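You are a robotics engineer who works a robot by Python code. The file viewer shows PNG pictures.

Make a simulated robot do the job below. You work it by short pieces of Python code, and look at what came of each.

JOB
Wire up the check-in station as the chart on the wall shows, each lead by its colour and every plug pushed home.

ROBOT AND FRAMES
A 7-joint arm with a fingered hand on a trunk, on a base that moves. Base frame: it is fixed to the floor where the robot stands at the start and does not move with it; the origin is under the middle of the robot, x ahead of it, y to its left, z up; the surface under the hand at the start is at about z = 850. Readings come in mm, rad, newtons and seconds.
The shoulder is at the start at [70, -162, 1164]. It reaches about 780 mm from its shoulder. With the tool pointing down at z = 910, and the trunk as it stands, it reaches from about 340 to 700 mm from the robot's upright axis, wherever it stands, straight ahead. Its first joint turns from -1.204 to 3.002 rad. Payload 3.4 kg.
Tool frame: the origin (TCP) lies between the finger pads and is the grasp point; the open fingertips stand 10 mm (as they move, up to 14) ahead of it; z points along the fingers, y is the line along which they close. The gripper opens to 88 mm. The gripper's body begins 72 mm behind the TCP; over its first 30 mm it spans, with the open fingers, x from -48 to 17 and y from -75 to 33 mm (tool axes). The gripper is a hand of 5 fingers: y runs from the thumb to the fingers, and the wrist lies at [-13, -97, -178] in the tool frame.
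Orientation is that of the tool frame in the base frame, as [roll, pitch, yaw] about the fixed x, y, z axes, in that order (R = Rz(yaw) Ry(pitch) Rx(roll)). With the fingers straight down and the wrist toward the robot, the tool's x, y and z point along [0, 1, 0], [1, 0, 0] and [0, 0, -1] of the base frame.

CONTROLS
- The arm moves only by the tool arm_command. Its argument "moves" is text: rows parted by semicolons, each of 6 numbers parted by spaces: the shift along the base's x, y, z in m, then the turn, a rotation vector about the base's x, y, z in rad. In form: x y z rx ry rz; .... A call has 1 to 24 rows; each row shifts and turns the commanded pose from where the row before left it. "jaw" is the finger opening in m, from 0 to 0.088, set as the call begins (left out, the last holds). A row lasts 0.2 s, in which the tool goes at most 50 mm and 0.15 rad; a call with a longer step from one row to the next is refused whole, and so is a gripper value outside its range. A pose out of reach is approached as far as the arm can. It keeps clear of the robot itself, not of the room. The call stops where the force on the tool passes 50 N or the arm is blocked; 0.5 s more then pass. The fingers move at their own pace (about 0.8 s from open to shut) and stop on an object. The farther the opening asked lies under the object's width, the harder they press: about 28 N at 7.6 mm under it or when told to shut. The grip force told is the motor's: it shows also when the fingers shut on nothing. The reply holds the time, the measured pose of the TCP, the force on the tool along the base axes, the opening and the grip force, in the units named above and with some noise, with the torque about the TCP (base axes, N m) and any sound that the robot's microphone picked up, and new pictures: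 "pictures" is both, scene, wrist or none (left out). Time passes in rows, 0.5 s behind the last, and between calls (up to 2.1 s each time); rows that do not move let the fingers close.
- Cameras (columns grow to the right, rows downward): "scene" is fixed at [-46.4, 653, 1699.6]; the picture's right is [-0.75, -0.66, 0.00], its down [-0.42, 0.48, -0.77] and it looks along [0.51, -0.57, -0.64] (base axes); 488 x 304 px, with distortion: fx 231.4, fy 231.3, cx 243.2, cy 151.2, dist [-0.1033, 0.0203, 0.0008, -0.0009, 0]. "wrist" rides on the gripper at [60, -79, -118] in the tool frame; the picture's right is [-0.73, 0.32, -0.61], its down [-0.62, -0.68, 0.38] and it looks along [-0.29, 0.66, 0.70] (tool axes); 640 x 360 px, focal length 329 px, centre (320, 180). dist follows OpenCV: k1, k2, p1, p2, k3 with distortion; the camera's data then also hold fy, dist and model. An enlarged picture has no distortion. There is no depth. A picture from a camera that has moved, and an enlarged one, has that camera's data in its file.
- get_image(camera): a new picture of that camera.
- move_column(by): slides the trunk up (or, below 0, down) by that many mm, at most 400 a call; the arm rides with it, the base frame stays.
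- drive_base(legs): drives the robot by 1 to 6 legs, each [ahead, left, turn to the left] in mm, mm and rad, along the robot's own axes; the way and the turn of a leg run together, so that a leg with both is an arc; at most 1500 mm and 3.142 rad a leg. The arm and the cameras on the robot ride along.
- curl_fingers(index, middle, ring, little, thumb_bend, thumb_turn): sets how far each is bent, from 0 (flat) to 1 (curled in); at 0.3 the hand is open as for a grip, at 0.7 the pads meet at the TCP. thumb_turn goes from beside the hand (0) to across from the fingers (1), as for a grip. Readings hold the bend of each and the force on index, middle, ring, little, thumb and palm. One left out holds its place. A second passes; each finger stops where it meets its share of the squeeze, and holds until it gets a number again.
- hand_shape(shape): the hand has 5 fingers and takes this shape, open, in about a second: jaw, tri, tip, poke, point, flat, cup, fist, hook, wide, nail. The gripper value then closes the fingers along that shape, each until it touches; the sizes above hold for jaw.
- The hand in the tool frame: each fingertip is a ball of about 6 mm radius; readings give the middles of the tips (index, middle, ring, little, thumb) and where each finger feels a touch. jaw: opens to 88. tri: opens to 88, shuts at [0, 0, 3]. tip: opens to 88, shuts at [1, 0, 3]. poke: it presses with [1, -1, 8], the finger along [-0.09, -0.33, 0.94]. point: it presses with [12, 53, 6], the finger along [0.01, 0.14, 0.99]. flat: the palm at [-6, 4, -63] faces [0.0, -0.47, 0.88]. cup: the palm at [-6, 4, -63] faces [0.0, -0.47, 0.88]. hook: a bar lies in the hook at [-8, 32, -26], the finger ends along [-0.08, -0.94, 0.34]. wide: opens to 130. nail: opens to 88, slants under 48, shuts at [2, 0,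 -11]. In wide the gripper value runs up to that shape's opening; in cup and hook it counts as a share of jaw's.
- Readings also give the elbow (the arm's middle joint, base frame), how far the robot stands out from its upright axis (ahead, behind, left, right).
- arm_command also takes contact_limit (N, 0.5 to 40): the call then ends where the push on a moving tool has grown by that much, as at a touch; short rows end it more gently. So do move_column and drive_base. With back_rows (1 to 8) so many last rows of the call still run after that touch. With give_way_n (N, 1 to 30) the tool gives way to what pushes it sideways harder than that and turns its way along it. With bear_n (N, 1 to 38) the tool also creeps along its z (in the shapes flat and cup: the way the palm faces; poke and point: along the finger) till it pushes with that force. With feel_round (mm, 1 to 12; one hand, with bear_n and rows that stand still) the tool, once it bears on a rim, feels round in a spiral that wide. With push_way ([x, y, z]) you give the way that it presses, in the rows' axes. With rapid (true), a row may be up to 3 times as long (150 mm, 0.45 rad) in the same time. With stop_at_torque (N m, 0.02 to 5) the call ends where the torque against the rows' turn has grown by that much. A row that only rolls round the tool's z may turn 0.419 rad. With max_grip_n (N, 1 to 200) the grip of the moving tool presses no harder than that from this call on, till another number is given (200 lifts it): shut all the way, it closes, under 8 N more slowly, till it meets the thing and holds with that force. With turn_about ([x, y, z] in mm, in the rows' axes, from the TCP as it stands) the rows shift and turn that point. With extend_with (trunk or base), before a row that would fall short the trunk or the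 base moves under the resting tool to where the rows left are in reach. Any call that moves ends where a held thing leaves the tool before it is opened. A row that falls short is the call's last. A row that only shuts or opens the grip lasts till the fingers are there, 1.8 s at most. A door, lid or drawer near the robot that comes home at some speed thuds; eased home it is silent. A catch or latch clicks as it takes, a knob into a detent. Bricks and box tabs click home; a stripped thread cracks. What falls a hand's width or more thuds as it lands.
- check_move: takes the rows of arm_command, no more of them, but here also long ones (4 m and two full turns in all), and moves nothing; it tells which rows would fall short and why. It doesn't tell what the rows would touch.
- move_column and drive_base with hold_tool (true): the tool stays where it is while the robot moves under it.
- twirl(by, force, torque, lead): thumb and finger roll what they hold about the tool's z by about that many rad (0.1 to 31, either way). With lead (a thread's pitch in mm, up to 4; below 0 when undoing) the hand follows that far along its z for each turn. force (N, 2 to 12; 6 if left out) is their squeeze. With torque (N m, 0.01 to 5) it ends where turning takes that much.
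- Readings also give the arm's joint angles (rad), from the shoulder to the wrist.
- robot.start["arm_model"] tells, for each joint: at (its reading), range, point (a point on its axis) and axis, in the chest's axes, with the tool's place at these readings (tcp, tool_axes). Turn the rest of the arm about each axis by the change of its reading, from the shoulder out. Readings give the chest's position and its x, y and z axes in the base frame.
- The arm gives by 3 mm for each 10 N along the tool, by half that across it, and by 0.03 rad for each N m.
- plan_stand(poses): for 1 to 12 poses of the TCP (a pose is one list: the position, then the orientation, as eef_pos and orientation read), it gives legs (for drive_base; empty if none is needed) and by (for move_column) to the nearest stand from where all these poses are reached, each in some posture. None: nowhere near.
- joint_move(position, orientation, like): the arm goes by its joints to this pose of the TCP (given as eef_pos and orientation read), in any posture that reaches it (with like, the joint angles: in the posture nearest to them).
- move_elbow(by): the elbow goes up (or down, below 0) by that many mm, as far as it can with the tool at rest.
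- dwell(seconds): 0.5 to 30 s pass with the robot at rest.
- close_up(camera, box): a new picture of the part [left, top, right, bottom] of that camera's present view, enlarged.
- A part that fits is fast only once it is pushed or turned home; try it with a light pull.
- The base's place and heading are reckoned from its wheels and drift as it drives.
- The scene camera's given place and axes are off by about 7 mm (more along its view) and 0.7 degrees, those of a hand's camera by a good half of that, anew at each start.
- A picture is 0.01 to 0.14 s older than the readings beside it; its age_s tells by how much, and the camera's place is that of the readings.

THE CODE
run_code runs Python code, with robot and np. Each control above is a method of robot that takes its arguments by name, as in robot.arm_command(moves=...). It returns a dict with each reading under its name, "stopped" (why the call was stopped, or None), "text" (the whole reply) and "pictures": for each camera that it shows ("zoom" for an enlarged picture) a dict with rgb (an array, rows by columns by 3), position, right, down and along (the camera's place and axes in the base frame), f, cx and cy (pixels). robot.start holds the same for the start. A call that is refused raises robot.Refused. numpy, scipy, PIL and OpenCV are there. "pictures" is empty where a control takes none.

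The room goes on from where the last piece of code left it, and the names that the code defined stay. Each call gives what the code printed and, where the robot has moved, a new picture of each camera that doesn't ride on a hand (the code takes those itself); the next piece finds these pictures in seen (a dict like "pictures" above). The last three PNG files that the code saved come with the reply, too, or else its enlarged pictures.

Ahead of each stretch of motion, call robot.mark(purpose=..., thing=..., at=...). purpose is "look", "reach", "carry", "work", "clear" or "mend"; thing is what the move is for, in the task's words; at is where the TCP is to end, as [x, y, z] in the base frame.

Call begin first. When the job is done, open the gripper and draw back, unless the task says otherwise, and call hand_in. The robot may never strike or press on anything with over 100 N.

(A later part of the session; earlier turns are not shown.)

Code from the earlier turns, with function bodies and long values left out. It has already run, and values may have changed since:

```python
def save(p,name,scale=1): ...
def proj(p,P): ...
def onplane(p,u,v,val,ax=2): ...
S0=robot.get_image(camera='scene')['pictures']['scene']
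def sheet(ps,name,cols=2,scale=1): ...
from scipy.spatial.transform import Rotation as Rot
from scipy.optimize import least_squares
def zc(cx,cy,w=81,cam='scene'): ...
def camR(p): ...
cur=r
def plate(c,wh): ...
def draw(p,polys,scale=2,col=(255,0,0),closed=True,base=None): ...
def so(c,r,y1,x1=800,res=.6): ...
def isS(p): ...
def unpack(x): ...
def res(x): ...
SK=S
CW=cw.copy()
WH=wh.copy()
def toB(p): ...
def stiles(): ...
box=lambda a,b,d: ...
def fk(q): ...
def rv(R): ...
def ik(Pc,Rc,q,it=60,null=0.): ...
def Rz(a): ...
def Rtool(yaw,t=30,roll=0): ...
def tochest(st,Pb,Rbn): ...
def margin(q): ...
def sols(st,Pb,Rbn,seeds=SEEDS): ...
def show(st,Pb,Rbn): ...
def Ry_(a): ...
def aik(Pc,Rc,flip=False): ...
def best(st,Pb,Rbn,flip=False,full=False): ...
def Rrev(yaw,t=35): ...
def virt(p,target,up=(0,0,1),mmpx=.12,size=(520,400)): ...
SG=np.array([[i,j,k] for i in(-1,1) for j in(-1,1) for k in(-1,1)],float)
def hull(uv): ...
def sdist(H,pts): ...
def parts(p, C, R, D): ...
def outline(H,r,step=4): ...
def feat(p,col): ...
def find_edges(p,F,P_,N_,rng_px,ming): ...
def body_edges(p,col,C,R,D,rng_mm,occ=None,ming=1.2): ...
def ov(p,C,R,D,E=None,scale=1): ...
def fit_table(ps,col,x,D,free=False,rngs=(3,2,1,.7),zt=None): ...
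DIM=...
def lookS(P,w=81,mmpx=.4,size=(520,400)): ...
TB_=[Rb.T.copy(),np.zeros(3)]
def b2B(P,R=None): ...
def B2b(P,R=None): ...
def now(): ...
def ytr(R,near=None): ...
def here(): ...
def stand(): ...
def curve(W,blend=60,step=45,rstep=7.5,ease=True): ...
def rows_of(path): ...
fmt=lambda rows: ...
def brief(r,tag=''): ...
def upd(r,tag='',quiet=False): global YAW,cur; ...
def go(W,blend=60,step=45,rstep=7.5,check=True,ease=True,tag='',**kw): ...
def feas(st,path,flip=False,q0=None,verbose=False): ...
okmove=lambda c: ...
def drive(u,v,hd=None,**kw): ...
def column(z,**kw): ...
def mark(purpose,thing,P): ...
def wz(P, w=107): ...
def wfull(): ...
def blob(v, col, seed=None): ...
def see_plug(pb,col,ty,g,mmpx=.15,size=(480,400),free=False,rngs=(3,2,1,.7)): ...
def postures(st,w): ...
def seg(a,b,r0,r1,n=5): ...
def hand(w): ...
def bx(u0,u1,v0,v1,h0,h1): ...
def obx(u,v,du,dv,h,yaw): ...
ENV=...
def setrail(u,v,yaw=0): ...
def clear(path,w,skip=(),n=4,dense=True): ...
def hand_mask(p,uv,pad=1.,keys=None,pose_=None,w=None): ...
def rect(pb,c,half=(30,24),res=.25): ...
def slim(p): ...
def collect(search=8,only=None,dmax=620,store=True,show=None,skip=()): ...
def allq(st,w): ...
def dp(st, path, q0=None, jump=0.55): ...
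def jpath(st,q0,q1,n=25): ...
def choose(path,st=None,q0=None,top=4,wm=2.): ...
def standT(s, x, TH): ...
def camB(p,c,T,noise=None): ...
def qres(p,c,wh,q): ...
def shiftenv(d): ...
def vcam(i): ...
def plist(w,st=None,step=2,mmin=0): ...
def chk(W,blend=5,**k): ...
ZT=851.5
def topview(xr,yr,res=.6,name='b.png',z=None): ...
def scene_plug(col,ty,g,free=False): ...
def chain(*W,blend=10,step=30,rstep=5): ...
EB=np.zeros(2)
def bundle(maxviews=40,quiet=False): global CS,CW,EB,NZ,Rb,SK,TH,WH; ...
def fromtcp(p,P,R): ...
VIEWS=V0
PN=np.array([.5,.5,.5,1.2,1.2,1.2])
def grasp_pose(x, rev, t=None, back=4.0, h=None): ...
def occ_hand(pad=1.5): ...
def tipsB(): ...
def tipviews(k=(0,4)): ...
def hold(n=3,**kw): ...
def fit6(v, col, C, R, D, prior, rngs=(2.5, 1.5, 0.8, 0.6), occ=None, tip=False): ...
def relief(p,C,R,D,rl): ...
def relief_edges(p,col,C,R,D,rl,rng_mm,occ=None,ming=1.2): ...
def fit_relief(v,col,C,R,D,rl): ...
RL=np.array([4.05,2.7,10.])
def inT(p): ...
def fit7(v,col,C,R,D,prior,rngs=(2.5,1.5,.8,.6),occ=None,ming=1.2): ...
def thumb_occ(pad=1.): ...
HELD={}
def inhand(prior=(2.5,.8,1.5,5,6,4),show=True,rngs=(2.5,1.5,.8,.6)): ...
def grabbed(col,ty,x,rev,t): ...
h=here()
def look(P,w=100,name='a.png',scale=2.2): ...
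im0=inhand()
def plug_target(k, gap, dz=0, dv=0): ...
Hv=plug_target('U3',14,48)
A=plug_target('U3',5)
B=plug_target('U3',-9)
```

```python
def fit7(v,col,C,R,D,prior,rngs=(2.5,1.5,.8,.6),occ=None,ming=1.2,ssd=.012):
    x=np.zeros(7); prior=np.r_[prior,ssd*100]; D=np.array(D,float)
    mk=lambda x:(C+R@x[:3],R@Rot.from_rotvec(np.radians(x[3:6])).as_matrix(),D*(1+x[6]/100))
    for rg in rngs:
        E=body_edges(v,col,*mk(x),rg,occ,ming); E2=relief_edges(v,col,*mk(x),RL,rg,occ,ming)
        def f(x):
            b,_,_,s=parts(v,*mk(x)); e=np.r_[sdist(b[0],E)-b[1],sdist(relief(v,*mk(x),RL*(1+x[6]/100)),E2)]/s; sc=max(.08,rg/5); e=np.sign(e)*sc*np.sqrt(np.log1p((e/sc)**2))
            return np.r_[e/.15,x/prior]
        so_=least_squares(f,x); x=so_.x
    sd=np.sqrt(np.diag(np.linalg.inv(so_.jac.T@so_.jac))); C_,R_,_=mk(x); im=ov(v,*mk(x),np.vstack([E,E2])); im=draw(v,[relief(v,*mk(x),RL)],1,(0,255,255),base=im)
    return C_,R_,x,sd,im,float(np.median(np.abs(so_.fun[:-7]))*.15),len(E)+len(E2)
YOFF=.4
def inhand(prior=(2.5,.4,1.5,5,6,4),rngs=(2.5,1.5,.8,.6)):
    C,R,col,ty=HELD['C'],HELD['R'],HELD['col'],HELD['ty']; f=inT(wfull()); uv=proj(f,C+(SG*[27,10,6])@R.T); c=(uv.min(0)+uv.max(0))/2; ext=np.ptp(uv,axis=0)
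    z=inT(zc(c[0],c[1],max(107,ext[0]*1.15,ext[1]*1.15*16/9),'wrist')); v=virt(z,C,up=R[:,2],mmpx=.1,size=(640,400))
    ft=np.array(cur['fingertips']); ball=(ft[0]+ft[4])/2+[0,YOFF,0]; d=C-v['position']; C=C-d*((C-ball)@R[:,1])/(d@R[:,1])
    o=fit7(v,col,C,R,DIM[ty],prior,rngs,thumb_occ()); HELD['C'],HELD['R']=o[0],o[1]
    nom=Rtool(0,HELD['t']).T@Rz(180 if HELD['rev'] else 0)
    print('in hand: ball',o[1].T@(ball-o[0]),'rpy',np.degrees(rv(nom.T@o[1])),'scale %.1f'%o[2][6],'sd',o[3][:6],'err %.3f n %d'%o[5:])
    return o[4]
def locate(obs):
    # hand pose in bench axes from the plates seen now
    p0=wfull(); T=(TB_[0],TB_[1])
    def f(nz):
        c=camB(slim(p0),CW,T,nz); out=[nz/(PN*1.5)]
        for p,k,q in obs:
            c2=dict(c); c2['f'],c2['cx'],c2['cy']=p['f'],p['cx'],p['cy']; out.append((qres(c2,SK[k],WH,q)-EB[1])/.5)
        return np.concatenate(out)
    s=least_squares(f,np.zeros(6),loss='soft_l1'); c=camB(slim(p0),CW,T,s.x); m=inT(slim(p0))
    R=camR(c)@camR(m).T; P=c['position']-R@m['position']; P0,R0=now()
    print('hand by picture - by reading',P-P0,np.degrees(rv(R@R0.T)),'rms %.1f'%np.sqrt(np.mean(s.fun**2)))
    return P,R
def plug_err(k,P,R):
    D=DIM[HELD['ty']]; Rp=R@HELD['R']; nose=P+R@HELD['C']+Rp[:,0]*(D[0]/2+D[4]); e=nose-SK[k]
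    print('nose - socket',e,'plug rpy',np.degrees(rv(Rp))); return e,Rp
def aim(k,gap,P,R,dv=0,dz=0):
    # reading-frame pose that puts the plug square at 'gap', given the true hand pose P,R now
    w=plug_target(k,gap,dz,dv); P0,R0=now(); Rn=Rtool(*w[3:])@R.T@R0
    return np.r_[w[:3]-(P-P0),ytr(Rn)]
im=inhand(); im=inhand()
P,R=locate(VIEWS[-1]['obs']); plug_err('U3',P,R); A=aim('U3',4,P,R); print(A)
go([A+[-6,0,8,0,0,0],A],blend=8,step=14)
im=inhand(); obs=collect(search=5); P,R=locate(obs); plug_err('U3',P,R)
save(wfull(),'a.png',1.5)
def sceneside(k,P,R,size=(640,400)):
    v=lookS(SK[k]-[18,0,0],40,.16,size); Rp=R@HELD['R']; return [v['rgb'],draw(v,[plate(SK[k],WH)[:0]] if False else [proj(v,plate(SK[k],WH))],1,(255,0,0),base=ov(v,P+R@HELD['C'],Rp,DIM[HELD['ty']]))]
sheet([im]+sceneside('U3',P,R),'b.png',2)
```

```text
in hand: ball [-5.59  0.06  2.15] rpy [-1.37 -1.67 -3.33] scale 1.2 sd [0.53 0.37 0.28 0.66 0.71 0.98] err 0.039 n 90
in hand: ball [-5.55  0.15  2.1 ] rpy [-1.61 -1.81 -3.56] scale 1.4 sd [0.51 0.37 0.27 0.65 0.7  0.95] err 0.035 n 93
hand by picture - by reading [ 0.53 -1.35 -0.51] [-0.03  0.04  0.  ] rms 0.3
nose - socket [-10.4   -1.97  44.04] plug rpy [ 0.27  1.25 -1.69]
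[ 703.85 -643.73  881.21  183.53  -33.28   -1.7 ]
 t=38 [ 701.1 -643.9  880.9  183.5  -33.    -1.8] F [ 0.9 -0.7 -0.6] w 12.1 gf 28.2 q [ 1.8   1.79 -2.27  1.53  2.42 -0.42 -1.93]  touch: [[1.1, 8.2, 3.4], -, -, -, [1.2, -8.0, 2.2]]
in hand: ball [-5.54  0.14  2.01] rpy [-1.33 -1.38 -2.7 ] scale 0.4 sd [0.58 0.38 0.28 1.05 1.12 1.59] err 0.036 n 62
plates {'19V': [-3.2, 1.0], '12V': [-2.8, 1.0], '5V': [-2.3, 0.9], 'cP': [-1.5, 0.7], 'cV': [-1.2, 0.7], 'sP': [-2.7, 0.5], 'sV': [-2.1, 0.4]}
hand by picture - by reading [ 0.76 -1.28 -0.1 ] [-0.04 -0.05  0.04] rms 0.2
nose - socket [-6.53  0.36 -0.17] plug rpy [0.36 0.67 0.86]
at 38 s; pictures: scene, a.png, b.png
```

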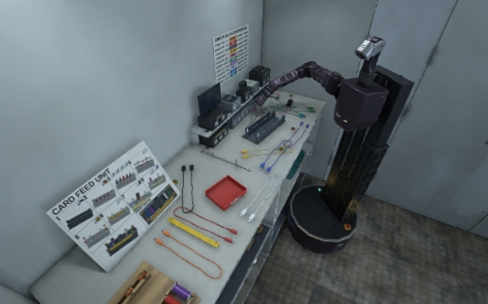

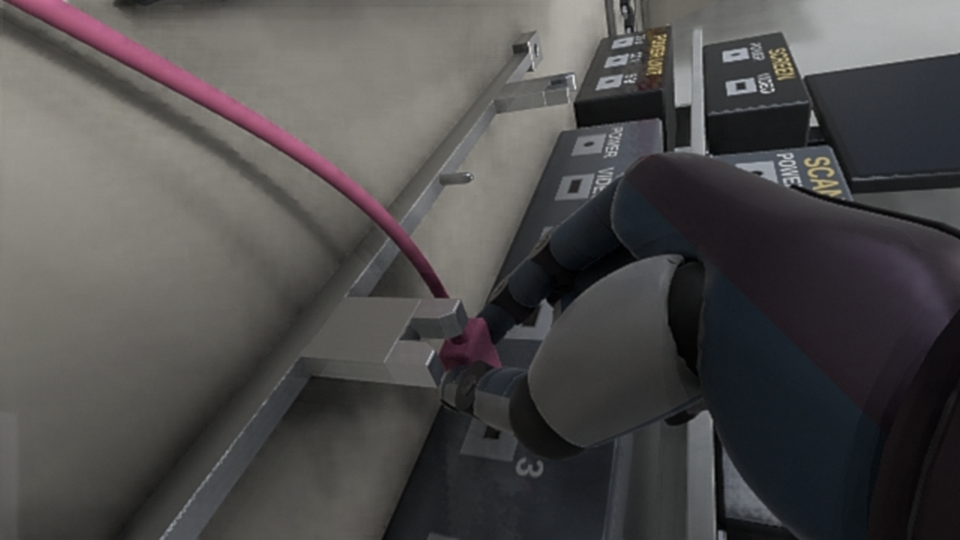

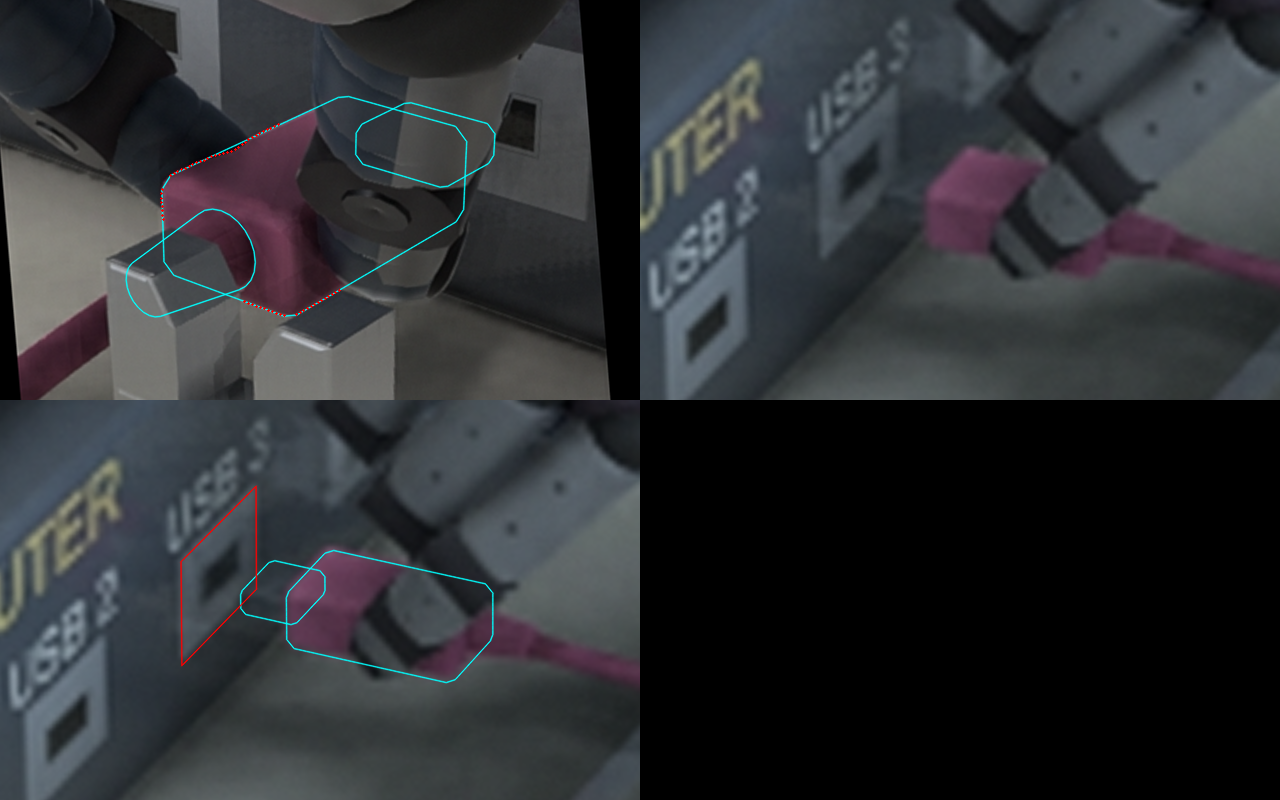

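```python
def shift(d,n=1,**kw):
    d=np.asarray(d,float); rows=[np.r_[TB_[0].T@d/1000/n,0,0,0]]*n
    return upd(robot.arm_command(moves=fmt(rows),**kw))
mark('work','pink plug into Computer USB 3',plug_target('U3',-9))
h0=here()
r=shift([14,-.3,.1],7,contact_limit=6); print(here()-h0, r['moment'])
im=inhand(); obs=collect(search=5,store=False); P,R=locate(obs); plug_err('U3',P,R)
sheet([im]+sceneside('U3',P,R),'b.png',2)
```

```text
t=40 [ 712.1 -646.1  879.7  183.5  -33.    -1.8] F [-3.  -1.2  1. ] w 12.1 gf 27.7 q [ 1.86  1.76 -2.33  1.47  2.48 -0.44 -1.99] stopped in row 7: the force on the tool changed by as much as was asked; the commanded pose now lies on the row's line, as far along as the tool got touch: [[0.3, 9.4, 3.7], -, -, -, [0.9, -7.2, 2.2]] | stopped in row 7: the force on the tool changed by as much as was asked; the commanded pose now lies on the row's line, as far along as the tool got
[10.99 -2.19 -1.2   0.    0.    0.  ] [0.0, -0.01, -0.06]
in hand: ball [-5.57  0.19  1.86] rpy [-2.46 -4.18 -1.94] scale 1.3 sd [0.52 0.37 0.27 0.63 0.72 0.9 ] err 0.024 n 91
plates {'12V': [4.9, -0.6], '5V': [4.2, -0.5], 'cP': [2.8, -0.3], 'cV': [2.2, -0.2], 'sP': [4.7, 0.3], 'sV': [3.8, 0.3]}
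hand by picture - by reading [ 0.04 -0.07 -0.19] [-0.04 -0.04  0.08] rms 0.3
nose - socket [ 3.85 -0.29  0.15] plug rpy [-0.66 -2.17  1.63]
at 40 s; pictures: scene, b.png
```

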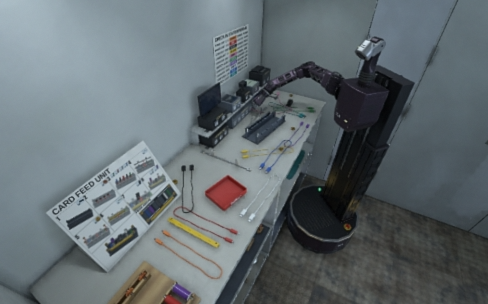

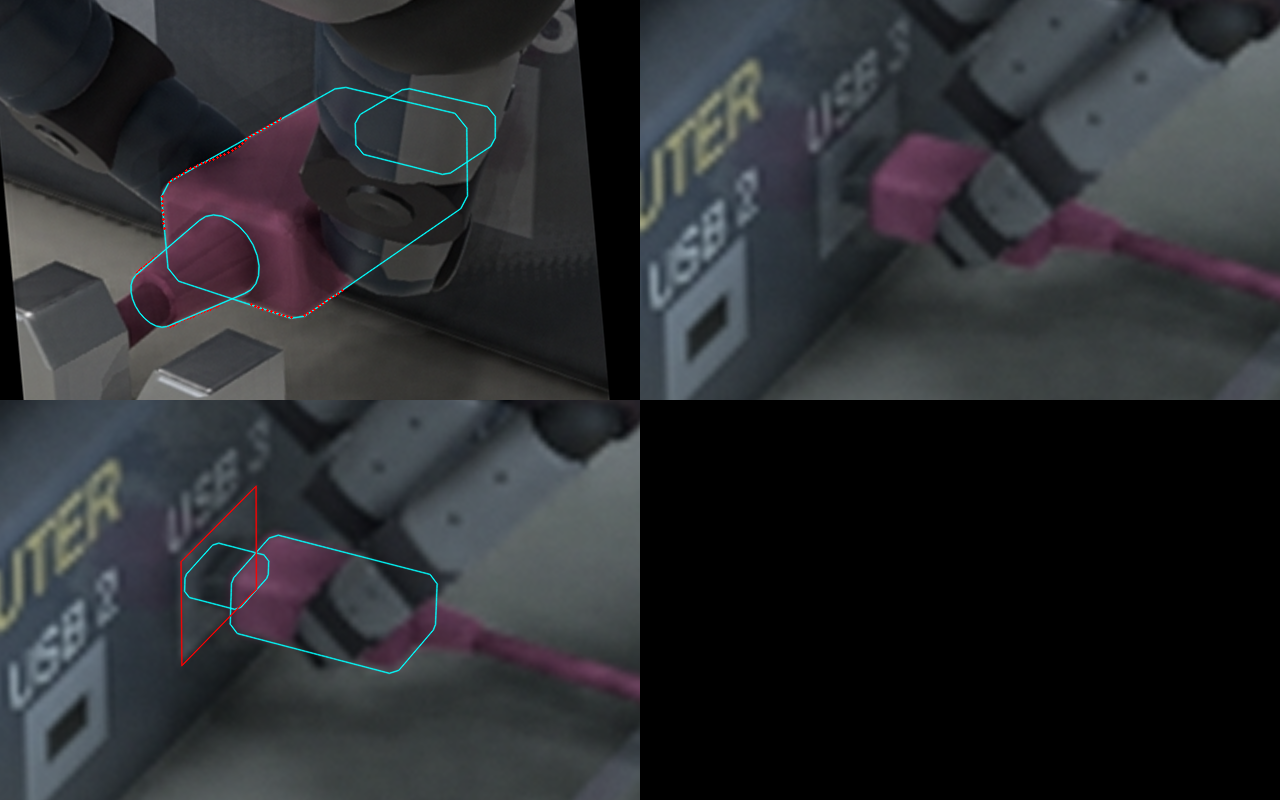

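```python
h0=here()
r=shift([9,.7,.9],9,contact_limit=16); print(here()-h0, r['moment'])
im=inhand(); obs=collect(search=5,store=False); P,R=locate(obs); plug_err('U3',P,R)
sheet([im]+sceneside('U3',P,R),'b.png',2)
```

```text
t=42 [ 717.4 -644.7  879.8  183.5  -32.8   -1.9] F [-11.2   0.6   1. ] w 12.2 gf 27.9 q [ 1.89  1.73 -2.37  1.42  2.53 -0.46 -2.02]  touch: [[0.8, 9.2, 2.8], -, -, -, [3.2, -8.3, 2.3]] | heard: snap
[ 5.23  1.37  0.1   0.06  0.17 -0.1 ] [-0.01, 0.05, -0.01]
in hand: ball [-4.74  0.15  2.2 ] rpy [-1.01 -1.41 -3.6 ] scale 2.0 sd [0.5  0.37 0.29 0.64 0.63 0.87] err 0.032 n 98
plates {'12V': [-1.5, 0.4], '5V': [-1.4, 0.4], 'cP': [-0.9, 0.4], 'cV': [-0.6, 0.4], 'U1': [-0.3, 0.4], 'sP': [-1.4, -0.2], 'sV': [-1.1, -0.2]}
hand by picture - by reading [ 1.38 -0.41  1.25] [-0.09  0.    0.11] rms 0.3
nose - socket [ 9.46  0.43 -0.55] plug rpy [0.71 0.88 0.07]
at 42 s; pictures: scene, b.png
```

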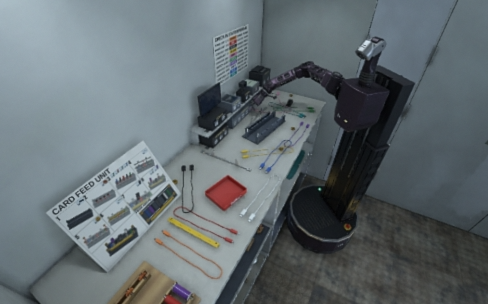

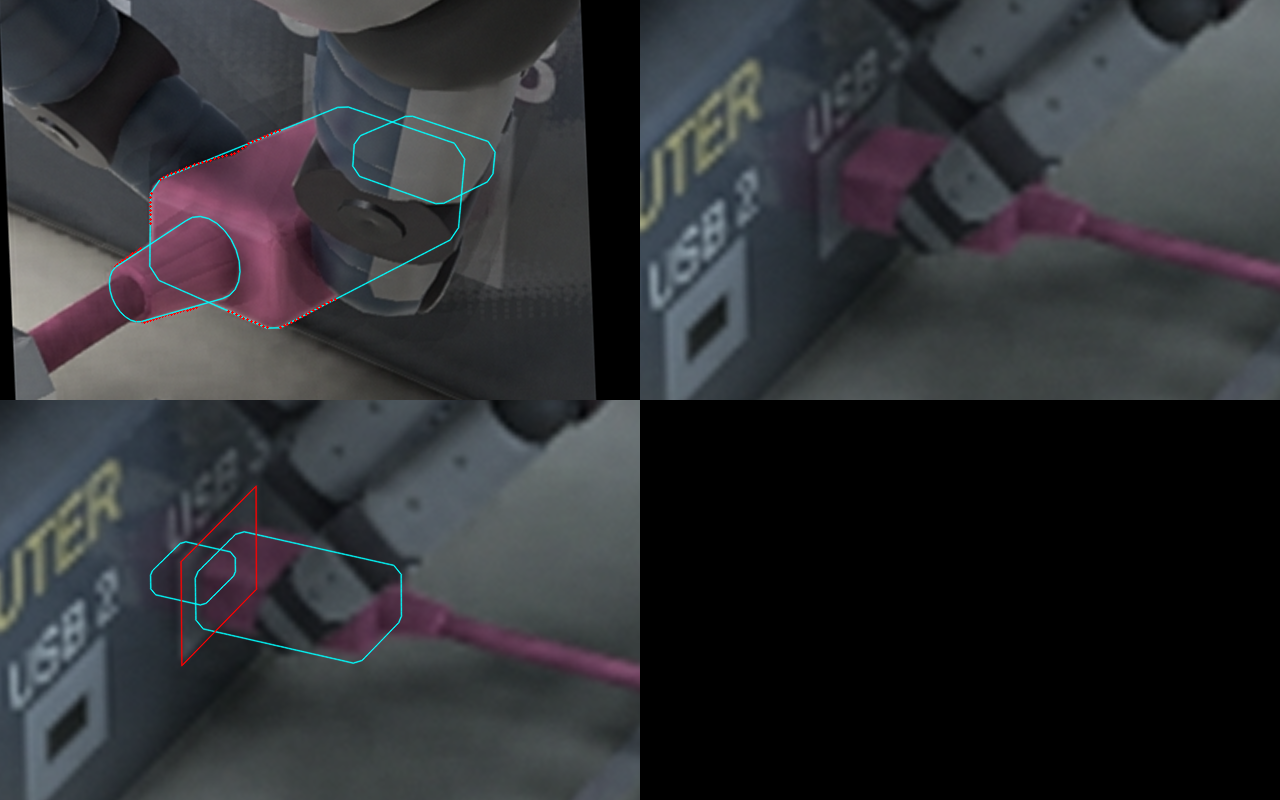

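```python
r=shift([-4.6,0,0],3); 
im=inhand(); obs=collect(search=5,store=False); P,R=locate(obs); plug_err('U3',P,R)
sheet([im]+sceneside('U3',P,R)[:1],'b.png',2)
```

```text
t=43 [ 716.  -643.7  880.5  183.5  -33.    -1.8] F [-3.2 -0.1  0.8] w 12.1 gf 28.2 q [ 1.87  1.74 -2.35  1.44  2.51 -0.45 -2.  ]  touch: [[0.0, 8.8, 3.2], -, -, -, [1.4, -7.4, 1.8]]
in hand: ball [-5.68  0.21  1.82] rpy [-0.95 -2.2  -3.63] scale 1.6 sd [0.51 0.37 0.27 0.64 0.69 0.92] err 0.032 n 93
plates {'12V': [5.7, -1.0], '5V': [5.1, -1.0], 'cP': [3.7, -0.9], 'cV': [3.1, -0.9], 'sP': [5.5, -0.0], 'sV': [4.7, 0.0]}
hand by picture - by reading [ 1.55 -1.48 -0.07] [-0.05  0.05  0.05] rms 0.3
nose - socket [ 9.15  0.14 -0.29] plug rpy [ 0.75 -0.08 -0.09]
at 43 s; pictures: scene, b.png
```

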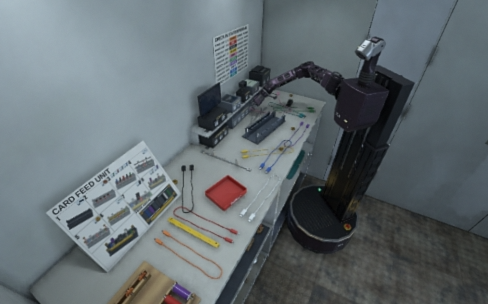

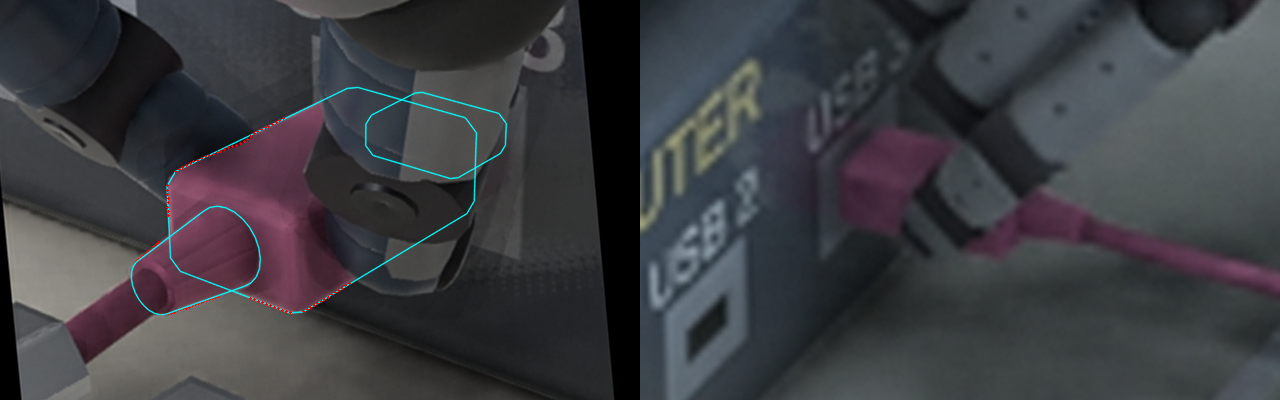

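```python
r=shift([-3.6,0,0],2); 
im=inhand(); obs=collect(search=5,store=False); P,R=locate(obs); plug_err('U3',P,R)
sheet([im]+sceneside('U3',P,R)[:1],'b.png',2)
```

```text
t=43 [ 715.2 -644.4  880.7  183.3  -33.1   -1.8] F [ 1.5 -1.3  0.4] w 12.1 gf 28.1 q [ 1.86  1.75 -2.34  1.46  2.49 -0.44 -1.99]  touch: [[-0.2, 9.2, 2.9], -, -, -, [0.1, -8.0, 1.9]]
in hand: ball [-5.75  0.23  1.53] rpy [-1.97 -2.85 -3.35] scale 1.7 sd [0.51 0.37 0.28 0.63 0.7  0.91] err 0.033 n 89
plates {'12V': [-0.2, -0.1], '5V': [-0.3, -0.1], 'cP': [-0.5, -0.1], 'cV': [-0.4, -0.1], 'sP': [-0.6, -0.2], 'sV': [-0.7, -0.2]}
hand by picture - by reading [ 1.36 -0.7  -0.91] [-0.03 -0.01  0.05] rms 0.2
nose - socket [ 9.11  0.1  -0.22] plug rpy [-0.22 -0.89  0.04]
at 43 s; pictures: scene, b.png
```

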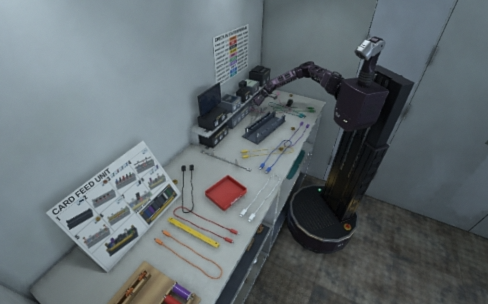

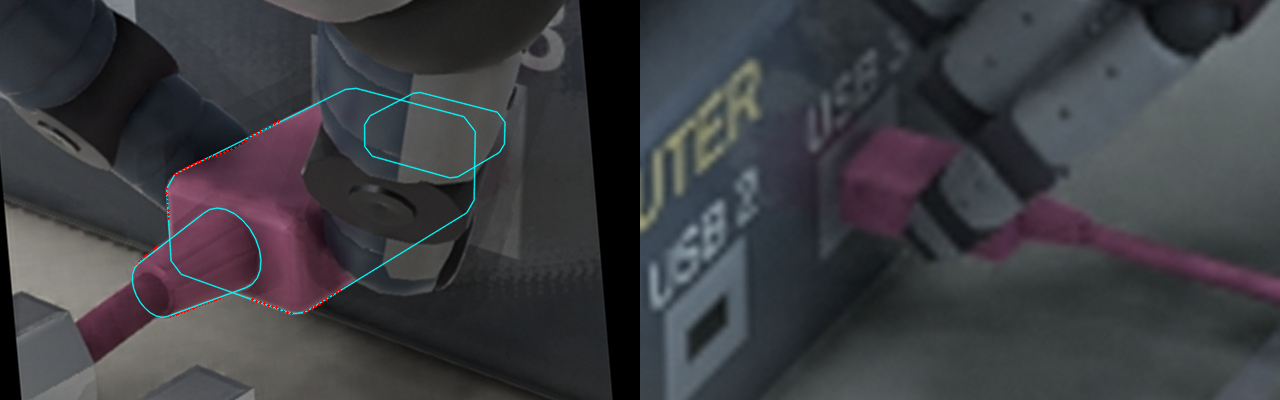

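```python
def release(name,w=.028,up=55,back=18,extra=()):
    h=here(); W=[h+[-1,0,14,0,0,0],h+[-back,0,up,0,0,0]]+list(extra); mark('clear',name,W[-1])
    rows=[np.zeros(6)]*2+rows_of(curve([h]+W,12,25,6)); c=robot.check_move(moves=fmt(rows))['text']
    if not okmove(c): print(c); raise RuntimeError
    return upd(robot.arm_command(moves=fmt(rows),jaw=w),'release')
x,im,e,n=scene_plug('pink','U',(641,-973,-53)); print(x,e,n)
release('pink lead, first plug',.03)
sheet([im[0],lookS(SK['U3']-[18,0,0],40,.16,(640,400))],'a.png'); look([620,-800,900],90,'b.png',2);
```

```text
[  670.01 -1006.4    -67.82] 0.06621233695478222 43
release t=46 [ 695.7 -642.9  934.1  183.5  -33.    -1.8] F [-0.9  0.6 -0.5] w 32.0 gf 0.0 q [ 1.66  1.86 -1.96  1.64  2.15 -0.54 -1.63]
at 46 s; pictures: scene, a.png, b.png
```

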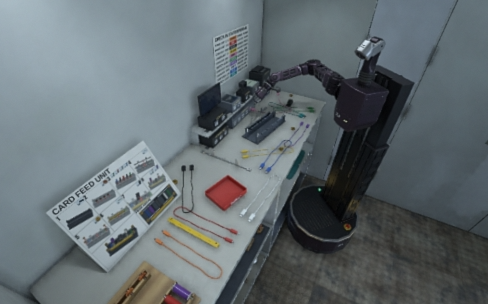

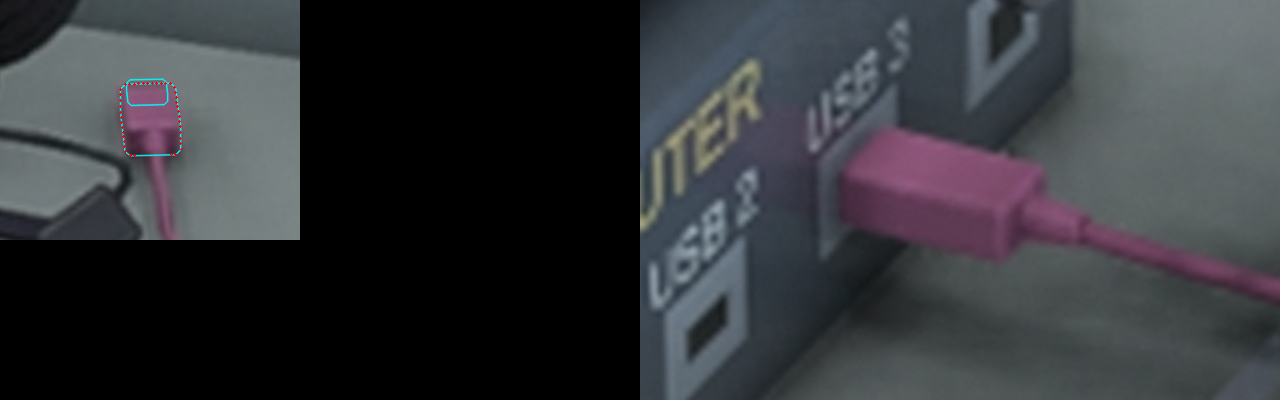

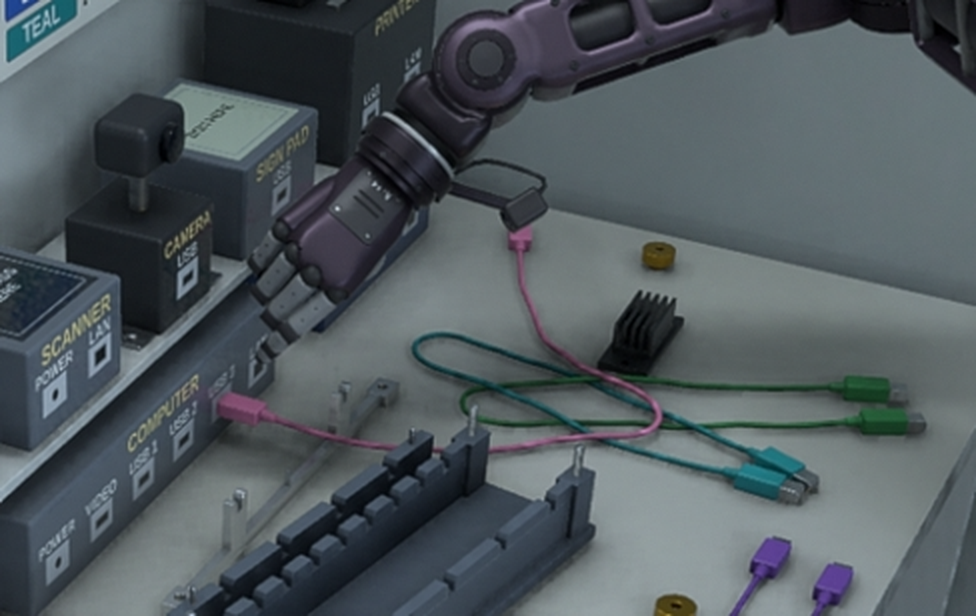

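```python
DONE=['U3']
def addplug(k): ENV['plug'+k]=(SK[k]-[20,0,0],np.array([20,9.,6.5]),np.eye(3))
for k in DONE: addplug(k)
x,im,e,n=scene_plug('pink','U',(670,-1006,-68)); print(x)
G=grasp_pose(x,True); Hv=G+[0,0,45,0,0,0]; Wp=[[660,-800,965,150,-35,0],Hv]
print(clear(curve([here()]+Wp+[G],[80,5]),32)); print(chk(Wp+[G],[80,5],step=50,rstep=8))
mark('reach','pink lead, second plug',G); go(Wp,blend=80)
def measure(col,ty,g,free=False):
    D=DIM[ty]; C=np.array([g[0],g[1],ZT+D[2]/2]); f=toB(wfull()); w=max(107,75*329/np.linalg.norm(C-f['position'])*16/9*.8)
    pb=toB(wz(C,w)); v=virt(pb,C,mmpx=.15,size=(480,400)); v['tgt']=C; c=blob(v,col); C=onplane(v,*c,C[2])
    pb=toB(wz(C,w)); x,im,e,n=see_plug(pb,col,ty,(C[0],C[1],g[2]),mmpx=.11,size=(640,480),free=free,rngs=(4,3,2,1,.7)); print('plug',x,'err %.3f n %d'%(e,n)); return x,im[0]
collect(search=8)
x,im=measure('pink','U',x); sheet([im,wfull()],'a.png')
```

```text
[  667.64 -1000.76   -68.02]
[(22.4, 'cam', 'sink'), (26.1, 'curl', 'table'), (35.0, 'ttip', 'comp'), (37.7, 'curl', 'switch')]
every row is in reach
 t=50 [ 666.7 -997.8  904.9  112.2  -34.8   -0. ] F [-1.  -0.8 -0.5] w 32.0 gf 0.2 q [ 1.55  2.17 -2.04  1.35  1.07 -0.31 -0.1 ]  
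plates {'L3': [-0.9, -1.0]}
plug [  667.37 -1006.25   -66.73] err 0.043 n 147
at 50 s; pictures: scene, a.png
```

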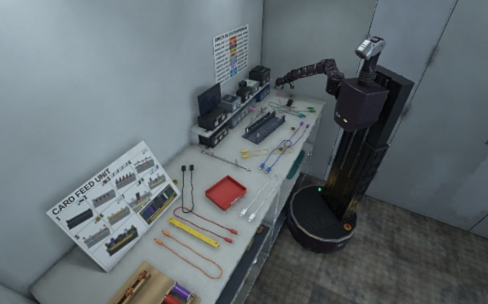

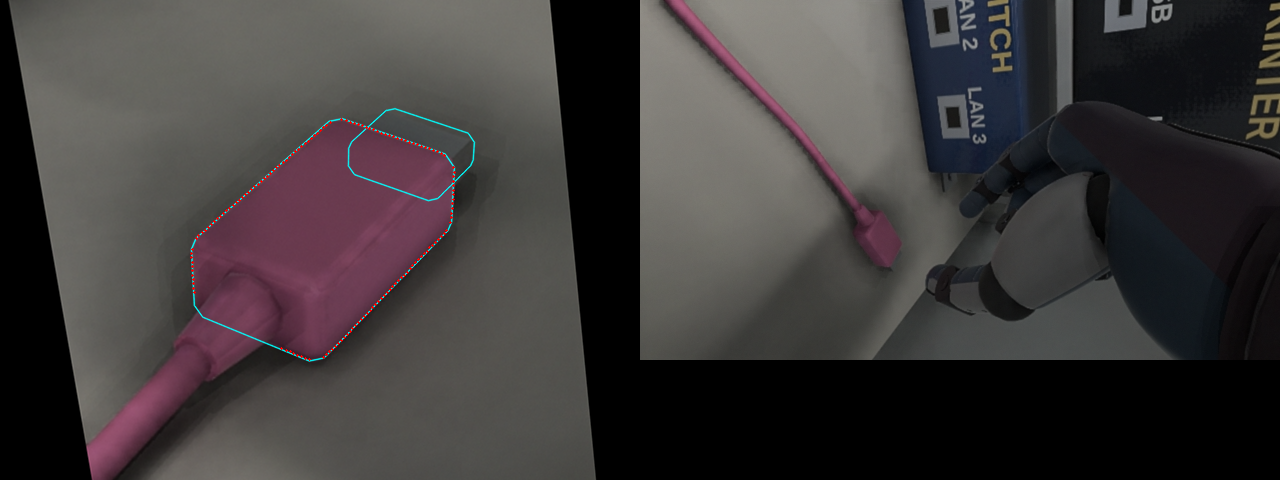

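```python
def grab(col,ty,x,rev,t=None,back=4.,h=None,via=()):
    G=grasp_pose(x,rev,t,back,h); h0=here(); G[3]+=360*round((h0[3]-G[3])/360)
    r=go(list(via)+[G],blend=8,step=14,tag='down')
    e=G-here(); e[2]=max(e[2],0) if TB_[0][2]@r['ft_force']>1.5 else e[2]
    if np.linalg.norm(e[:3])>3: print('OFF by',e); raise RuntimeError('off')
    rows=[np.r_[TB_[0].T@e[:3]/1000*.7,0,0,0]]+[np.zeros(6)]*3
    r=upd(robot.arm_command(moves=fmt(rows),jaw=0.0),'grip'); grabbed(col,ty,x,rev,G[4]); inhand(); return inhand()
im=grab('pink','U',x,True); sheet([im],'a.png')
Hv=plug_target('cam',14,30); A=plug_target('cam',4); B=plug_target('cam',-9); h=here()
Wp=[h+[-5,10,70,0,0,0],[620,-830,1080,150,-35,0],Hv]
print(Hv,clear(curve([h]+Wp+[A,B],[50,100,5,1]),13)); print(chk(Wp+[A,B],[50,100,5,1],step=50,rstep=8))
```

```text
down t=51 [  662.9 -1000.4   862.1   113.3   -35.1    -0.1] F [-0.1  0.4  0.5] w 32.0 gf 0.1 q [ 1.7   2.15 -2.23  1.26  0.98 -0.22 -0.06]  
OFF by [ 2.27 -0.81 -1.87 -0.04  0.12  0.07]
Traceback (most recent call last):
  File "code56", line 9, in <module>
    im=grab('pink','U',x,True); sheet([im],'a.png')
  File "code56", line 6, in grab
    if np.linalg.norm(e[:3])>3: print('OFF by',e); raise RuntimeError('off')
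                                                   ^^^^^^^^^^^^^^^^^^^^^^^^^
RuntimeError: off
at 51 s; pictures: scene
```

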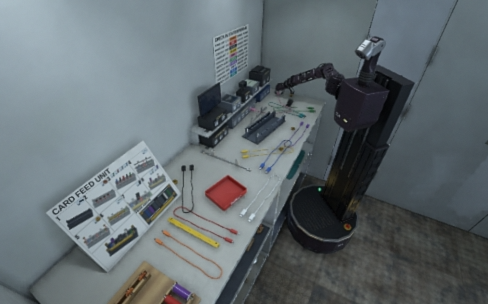

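```python
def close_on(col,ty,x,rev,G):
    e=G-here()
    if cur['ft_force'][2]>1.5: e[2]=max(e[2],0)
    if np.linalg.norm(e[:3])>5.5: print('OFF by',e); raise RuntimeError('off')
    rows=[np.r_[TB_[0].T@e[:3]/1000*.8,0,0,0]]+[np.zeros(6)]*3
    r=upd(robot.arm_command(moves=fmt(rows),jaw=0.0),'grip'); grabbed(col,ty,x,rev,G[4]); inhand(); return inhand()
def grab(col,ty,x,rev,t=None,back=4.,h=None,via=()):
    G=grasp_pose(x,rev,t,back,h); h0=here(); G[3]+=360*round((h0[3]-G[3])/360)
    go(list(via)+[G],blend=8,step=14,tag='down'); return close_on(col,ty,x,rev,G)
im=close_on('pink','U',x,True,grasp_pose(x,True)); sheet([im],'a.png')
Hv=plug_target('cam',14,30); A=plug_target('cam',4); B=plug_target('cam',-9); h=here()
Wp=[h+[-5,10,70,0,0,0],[620,-830,1080,150,-35,0],Hv]
print(Hv,clear(curve([h]+Wp+[A,B],[50,100,5,1]),13)); print(chk(Wp+[A,B],[50,100,5,1],step=50,rstep=8))
```

```text
grip t=53 [  666.3 -1000.6   860.7   113.3   -35.1    -0.1] F [-0.2  0.1  0.8] w 14.9 gf 28.0 q [ 1.7   2.14 -2.24  1.25  1.   -0.21 -0.06]  mean force: [-0.12, 0.23, -0.11] | touch: [[0.4, 7.2, 2.7], -, -, -, [0.2, -10.3, 1.7]]
in hand: ball [-4.56  0.14  2.55] rpy [-0.6   0.14 -0.93] scale 1.2 sd [0.59 0.36 0.29 0.6  0.71 0.93] err 0.027 n 90
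in hand: ball [-4.56  0.13  2.55] rpy [-0.69  0.01 -1.08] scale 1.1 sd [0.57 0.36 0.28 0.6  0.71 0.93] err 0.026 n 90
[ 710.5  -621.93 1007.21  181.08  -35.02   -0.69] [(6.4, 'curl', 'upper'), (12.3, 'ttip', 'upper'), (12.7, 'itip', 'upper'), (14.8, 'thumb', 'upper')]
every row is in reach
at 53 s; pictures: scene, a.png
```

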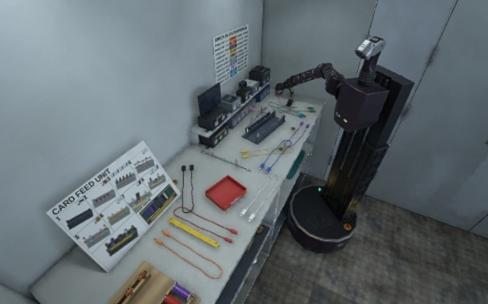

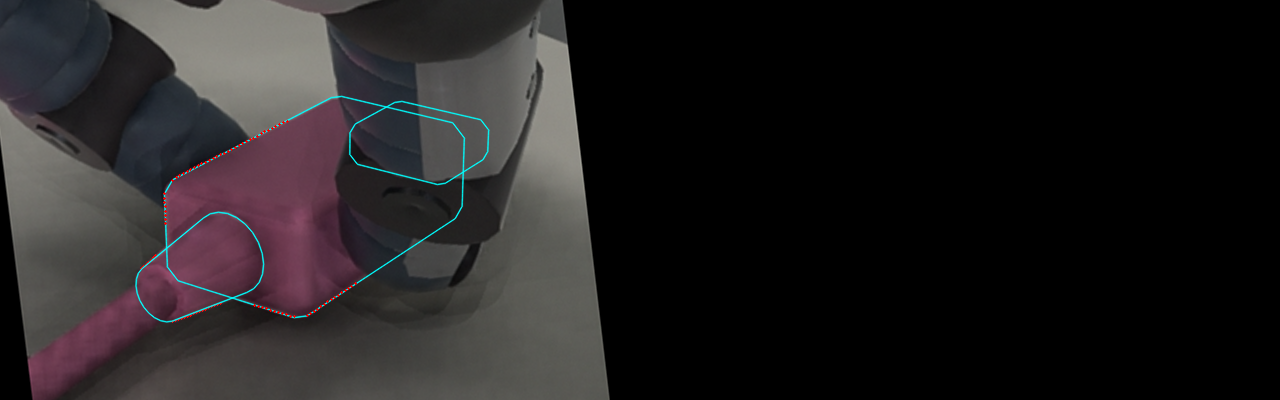

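```python
mark('carry','pink lead, second plug',A)
go(Wp,blend=[50,100],step=40)
def survey(k,store=True,search=8,pics=True):
    im=inhand(); im=inhand() if False else im
    obs=collect(search=search,store=store); P,R=locate(obs); e,Rp=plug_err(k,P,R)
    if pics: sheet([im,wfull(),sceneside(k,P,R)[1]],'b.png',3,.8)
    return P,R
inhand(); P,R=survey('cam'); look([620,-700,900],90,'a.png',1.6);
```

```text
t=57 [ 711.9 -622.3 1006.8  180.8  -35.2   -0.7] F [ 0.4 -0.1 -1. ] w 10.9 gf 28.2 q [ 1.33  1.84 -1.49  1.71  1.96 -0.58 -1.31]  touch: [[0.7, 7.7, 3.2], -, -, -, [0.1, -8.5, 1.2]]
in hand: ball [-4.87  0.13  1.78] rpy [-2.41 -1.65 -0.63] scale 1.4 sd [0.57 0.36 0.28 0.63 0.75 0.97] err 0.032 n 91
in hand: ball [-4.81  0.19  1.72] rpy [-2.44 -1.71 -0.63] scale 1.4 sd [0.56 0.36 0.28 0.65 0.73 0.98] err 0.030 n 90
plates {'19V': [1.4, 1.4], '12V': [1.3, 1.3], '5V': [1.1, 1.3], 'cP': [0.8, 1.3], 'cV': [0.7, 1.2], 'U1': [0.6, 1.2], 'U2': [0.6, 1.2], 'sP': [1.4, 1.5], 'sV': [1.1, 1.4], 'nP': [0.9, 1.2], 'nL': [0.8, 1.2], 'cam': [0.2, 1.1]}
hand by picture - by reading [0.07 0.49 0.44] [-0.13  0.05  0.22] rms 1.1
nose - socket [-12.58   0.53  31.2 ] plug rpy [-1.82 -1.85  0.33]
at 57 s; pictures: scene, b.png, a.png
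```

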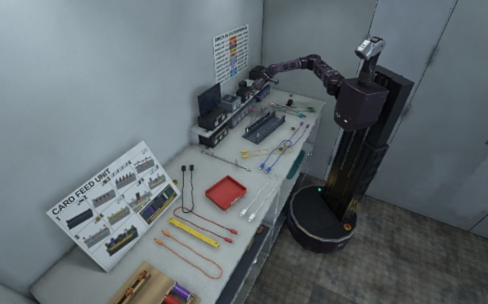

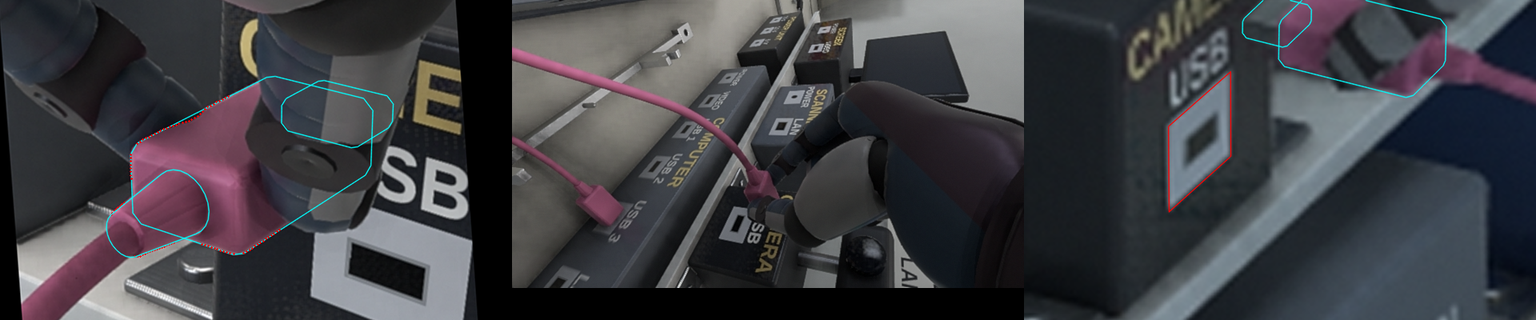

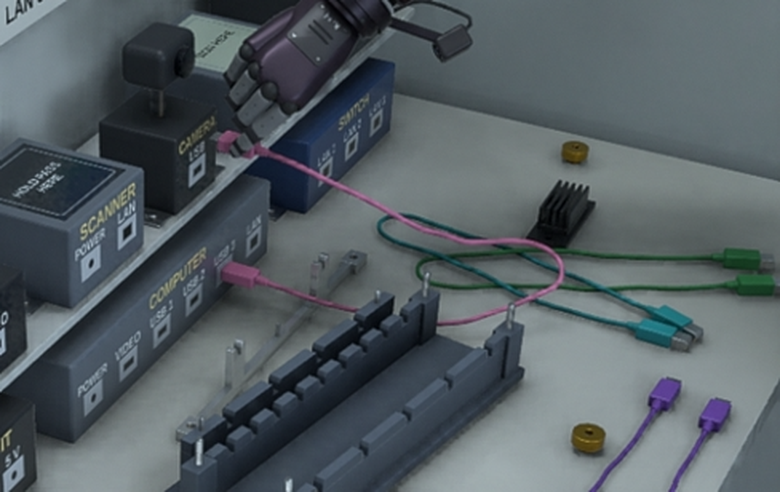

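```python
bundle(); P,R=locate(VIEWS[-1]['obs']); plug_err('cam',P,R)
def line_up(k,P,R,gap=4.5):
    A=aim(k,gap,P,R); go([A+[-5,0,6,0,0,0],A],blend=8,step=14,tag='line up'); return survey(k,search=5)
P,R=line_up('cam',P,R)
```

```text
CW [-1.72  2.04 -2.28  0.22 -2.34  5.66] sd [0.76 0.46 0.94 1.58 0.55 0.87] WH [27.21 19.2 ] EB [-0.01 -0.13] stand [-4.69  3.06 -2.61] rms [0.5, 0.2, 0.3, 0.3, 0.3, 0.3, 0.4, 0.4, 0.3, 0.4, 0.3]
CS [ 1.17 -6.77  6.2  -9.02  6.99  3.76] TH 12.62 u [738.73 738.73 738.69 754.72 754.71 754.79 754.76 754.75] z [876.55 876.62 876.61 972.81 972.82 972.79 972.82 972.82] sdz 0.92 
v [-210.67 -262.78 -314.91 -428.18 -482.4  -536.5  -590.63 -644.66 -698.94 -842.44 -898.65 -955.29 -251.76 -323.94 -456.3  -510.42 -623.66 -759.08 -903.42
 -975.63]
hand by picture - by reading [-0.01  0.42  0.63] [-0.12  0.    0.21] rms 0.2
nose - socket [-12.35   0.5   31.42] plug rpy [-1.8  -1.9   0.35]
line up t=58 [ 721.4 -623.9  977.1  180.3  -33.4   -2.3] F [-0.2  0.1  0.3] w 10.7 gf 27.8 q [ 1.35  1.8  -1.61  1.63  2.1  -0.52 -1.44]  touch: [[0.8, 8.3, 3.3], -, -, -, [1.1, -9.3, 2.3]]
in hand: ball [-4.25 -0.05  2.16] rpy [-1.52 -2.65 -3.58] scale 1.1 sd [0.55 0.36 0.28 0.66 0.68 0.92] err 0.027 n 100
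plates {'12V': [-0.9, -1.3], '5V': [-1.0, -1.3], 'cP': [-0.9, -1.2], 'cV': [-0.9, -1.1], 'U2': [-0.8, -1.0], 'sP': [-0.7, -1.4], 'sV': [-0.6, -1.4], 'nP': [-0.6, -1.3]}
hand by picture - by reading [-0.27  0.38  0.1 ] [0.05 0.   0.11] rms 0.4
nose - socket [-4.8  -2.19  0.26] plug rpy [ 0.76 -1.   -3.13]
at 59 s; pictures: scene, b.png
```

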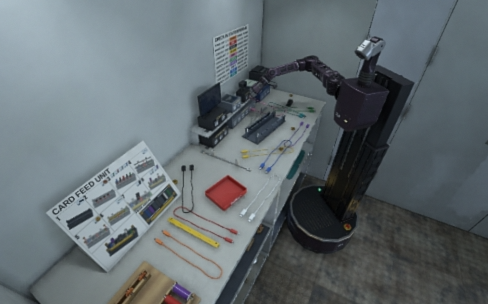

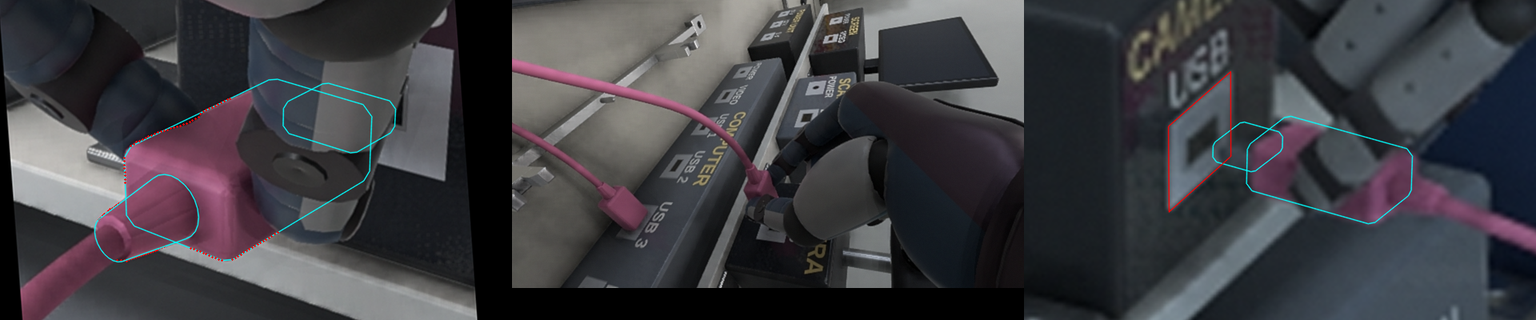

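```python
def start_in(k,P,R,depth=4.5,lim=6):
    mark('work','%s plug into its socket'%HELD['col'],plug_target(k,-DIM[HELD['ty']][4]))
    e,_=plug_err(k,P,R); g=min(-e[0]-.5,2.); A=aim(k,g,P,R); B=aim(k,-depth,P,R); h=here()
    n=2 if np.abs(A-h)[1:].max()>1 else 1
    path=np.vstack([np.linspace(h,A,n+1),np.linspace(A,B,5)[1:]])
    r=upd(robot.arm_command(moves=fmt(rows_of(path)),contact_limit=lim),'start')
    return survey(k,store=False,search=5)
P,R=start_in('cam',P,R)
```

```text
nose - socket [-4.8  -2.19  0.26] plug rpy [ 0.76 -1.   -3.13]
start t=61 [ 725.6 -622.9  976.6  183.3  -32.    -1.8] F [-4.5 -0.9  0.5] w 10.2 gf 28.1 q [ 1.38  1.76 -1.62  1.54  2.18 -0.62 -1.56]  touch: [[0.7, 8.3, 3.3], -, -, -, [0.4, -9.3, 1.5]]
in hand: ball [-3.94  0.26  1.79] rpy [-3.19 -4.08 -0.82] scale 1.2 sd [0.5  0.37 0.28 0.63 0.74 0.89] err 0.028 n 92
plates {'5V': [1.5, -1.8], 'cP': [0.9, -1.7], 'cV': [0.6, -1.7], 'U2': [-0.2, -1.5], 'sP': [1.4, -1.2], 'sV': [1.1, -1.1], 'nP': [0.5, -1.0]}
hand by picture - by reading [ 1.13 -1.05  0.49] [-0.1   0.07  0.12] rms 0.3
nose - socket [1.16 0.56 0.41] plug rpy [-1.45 -1.09  2.62]
at 61 s; pictures: scene, b.png
```

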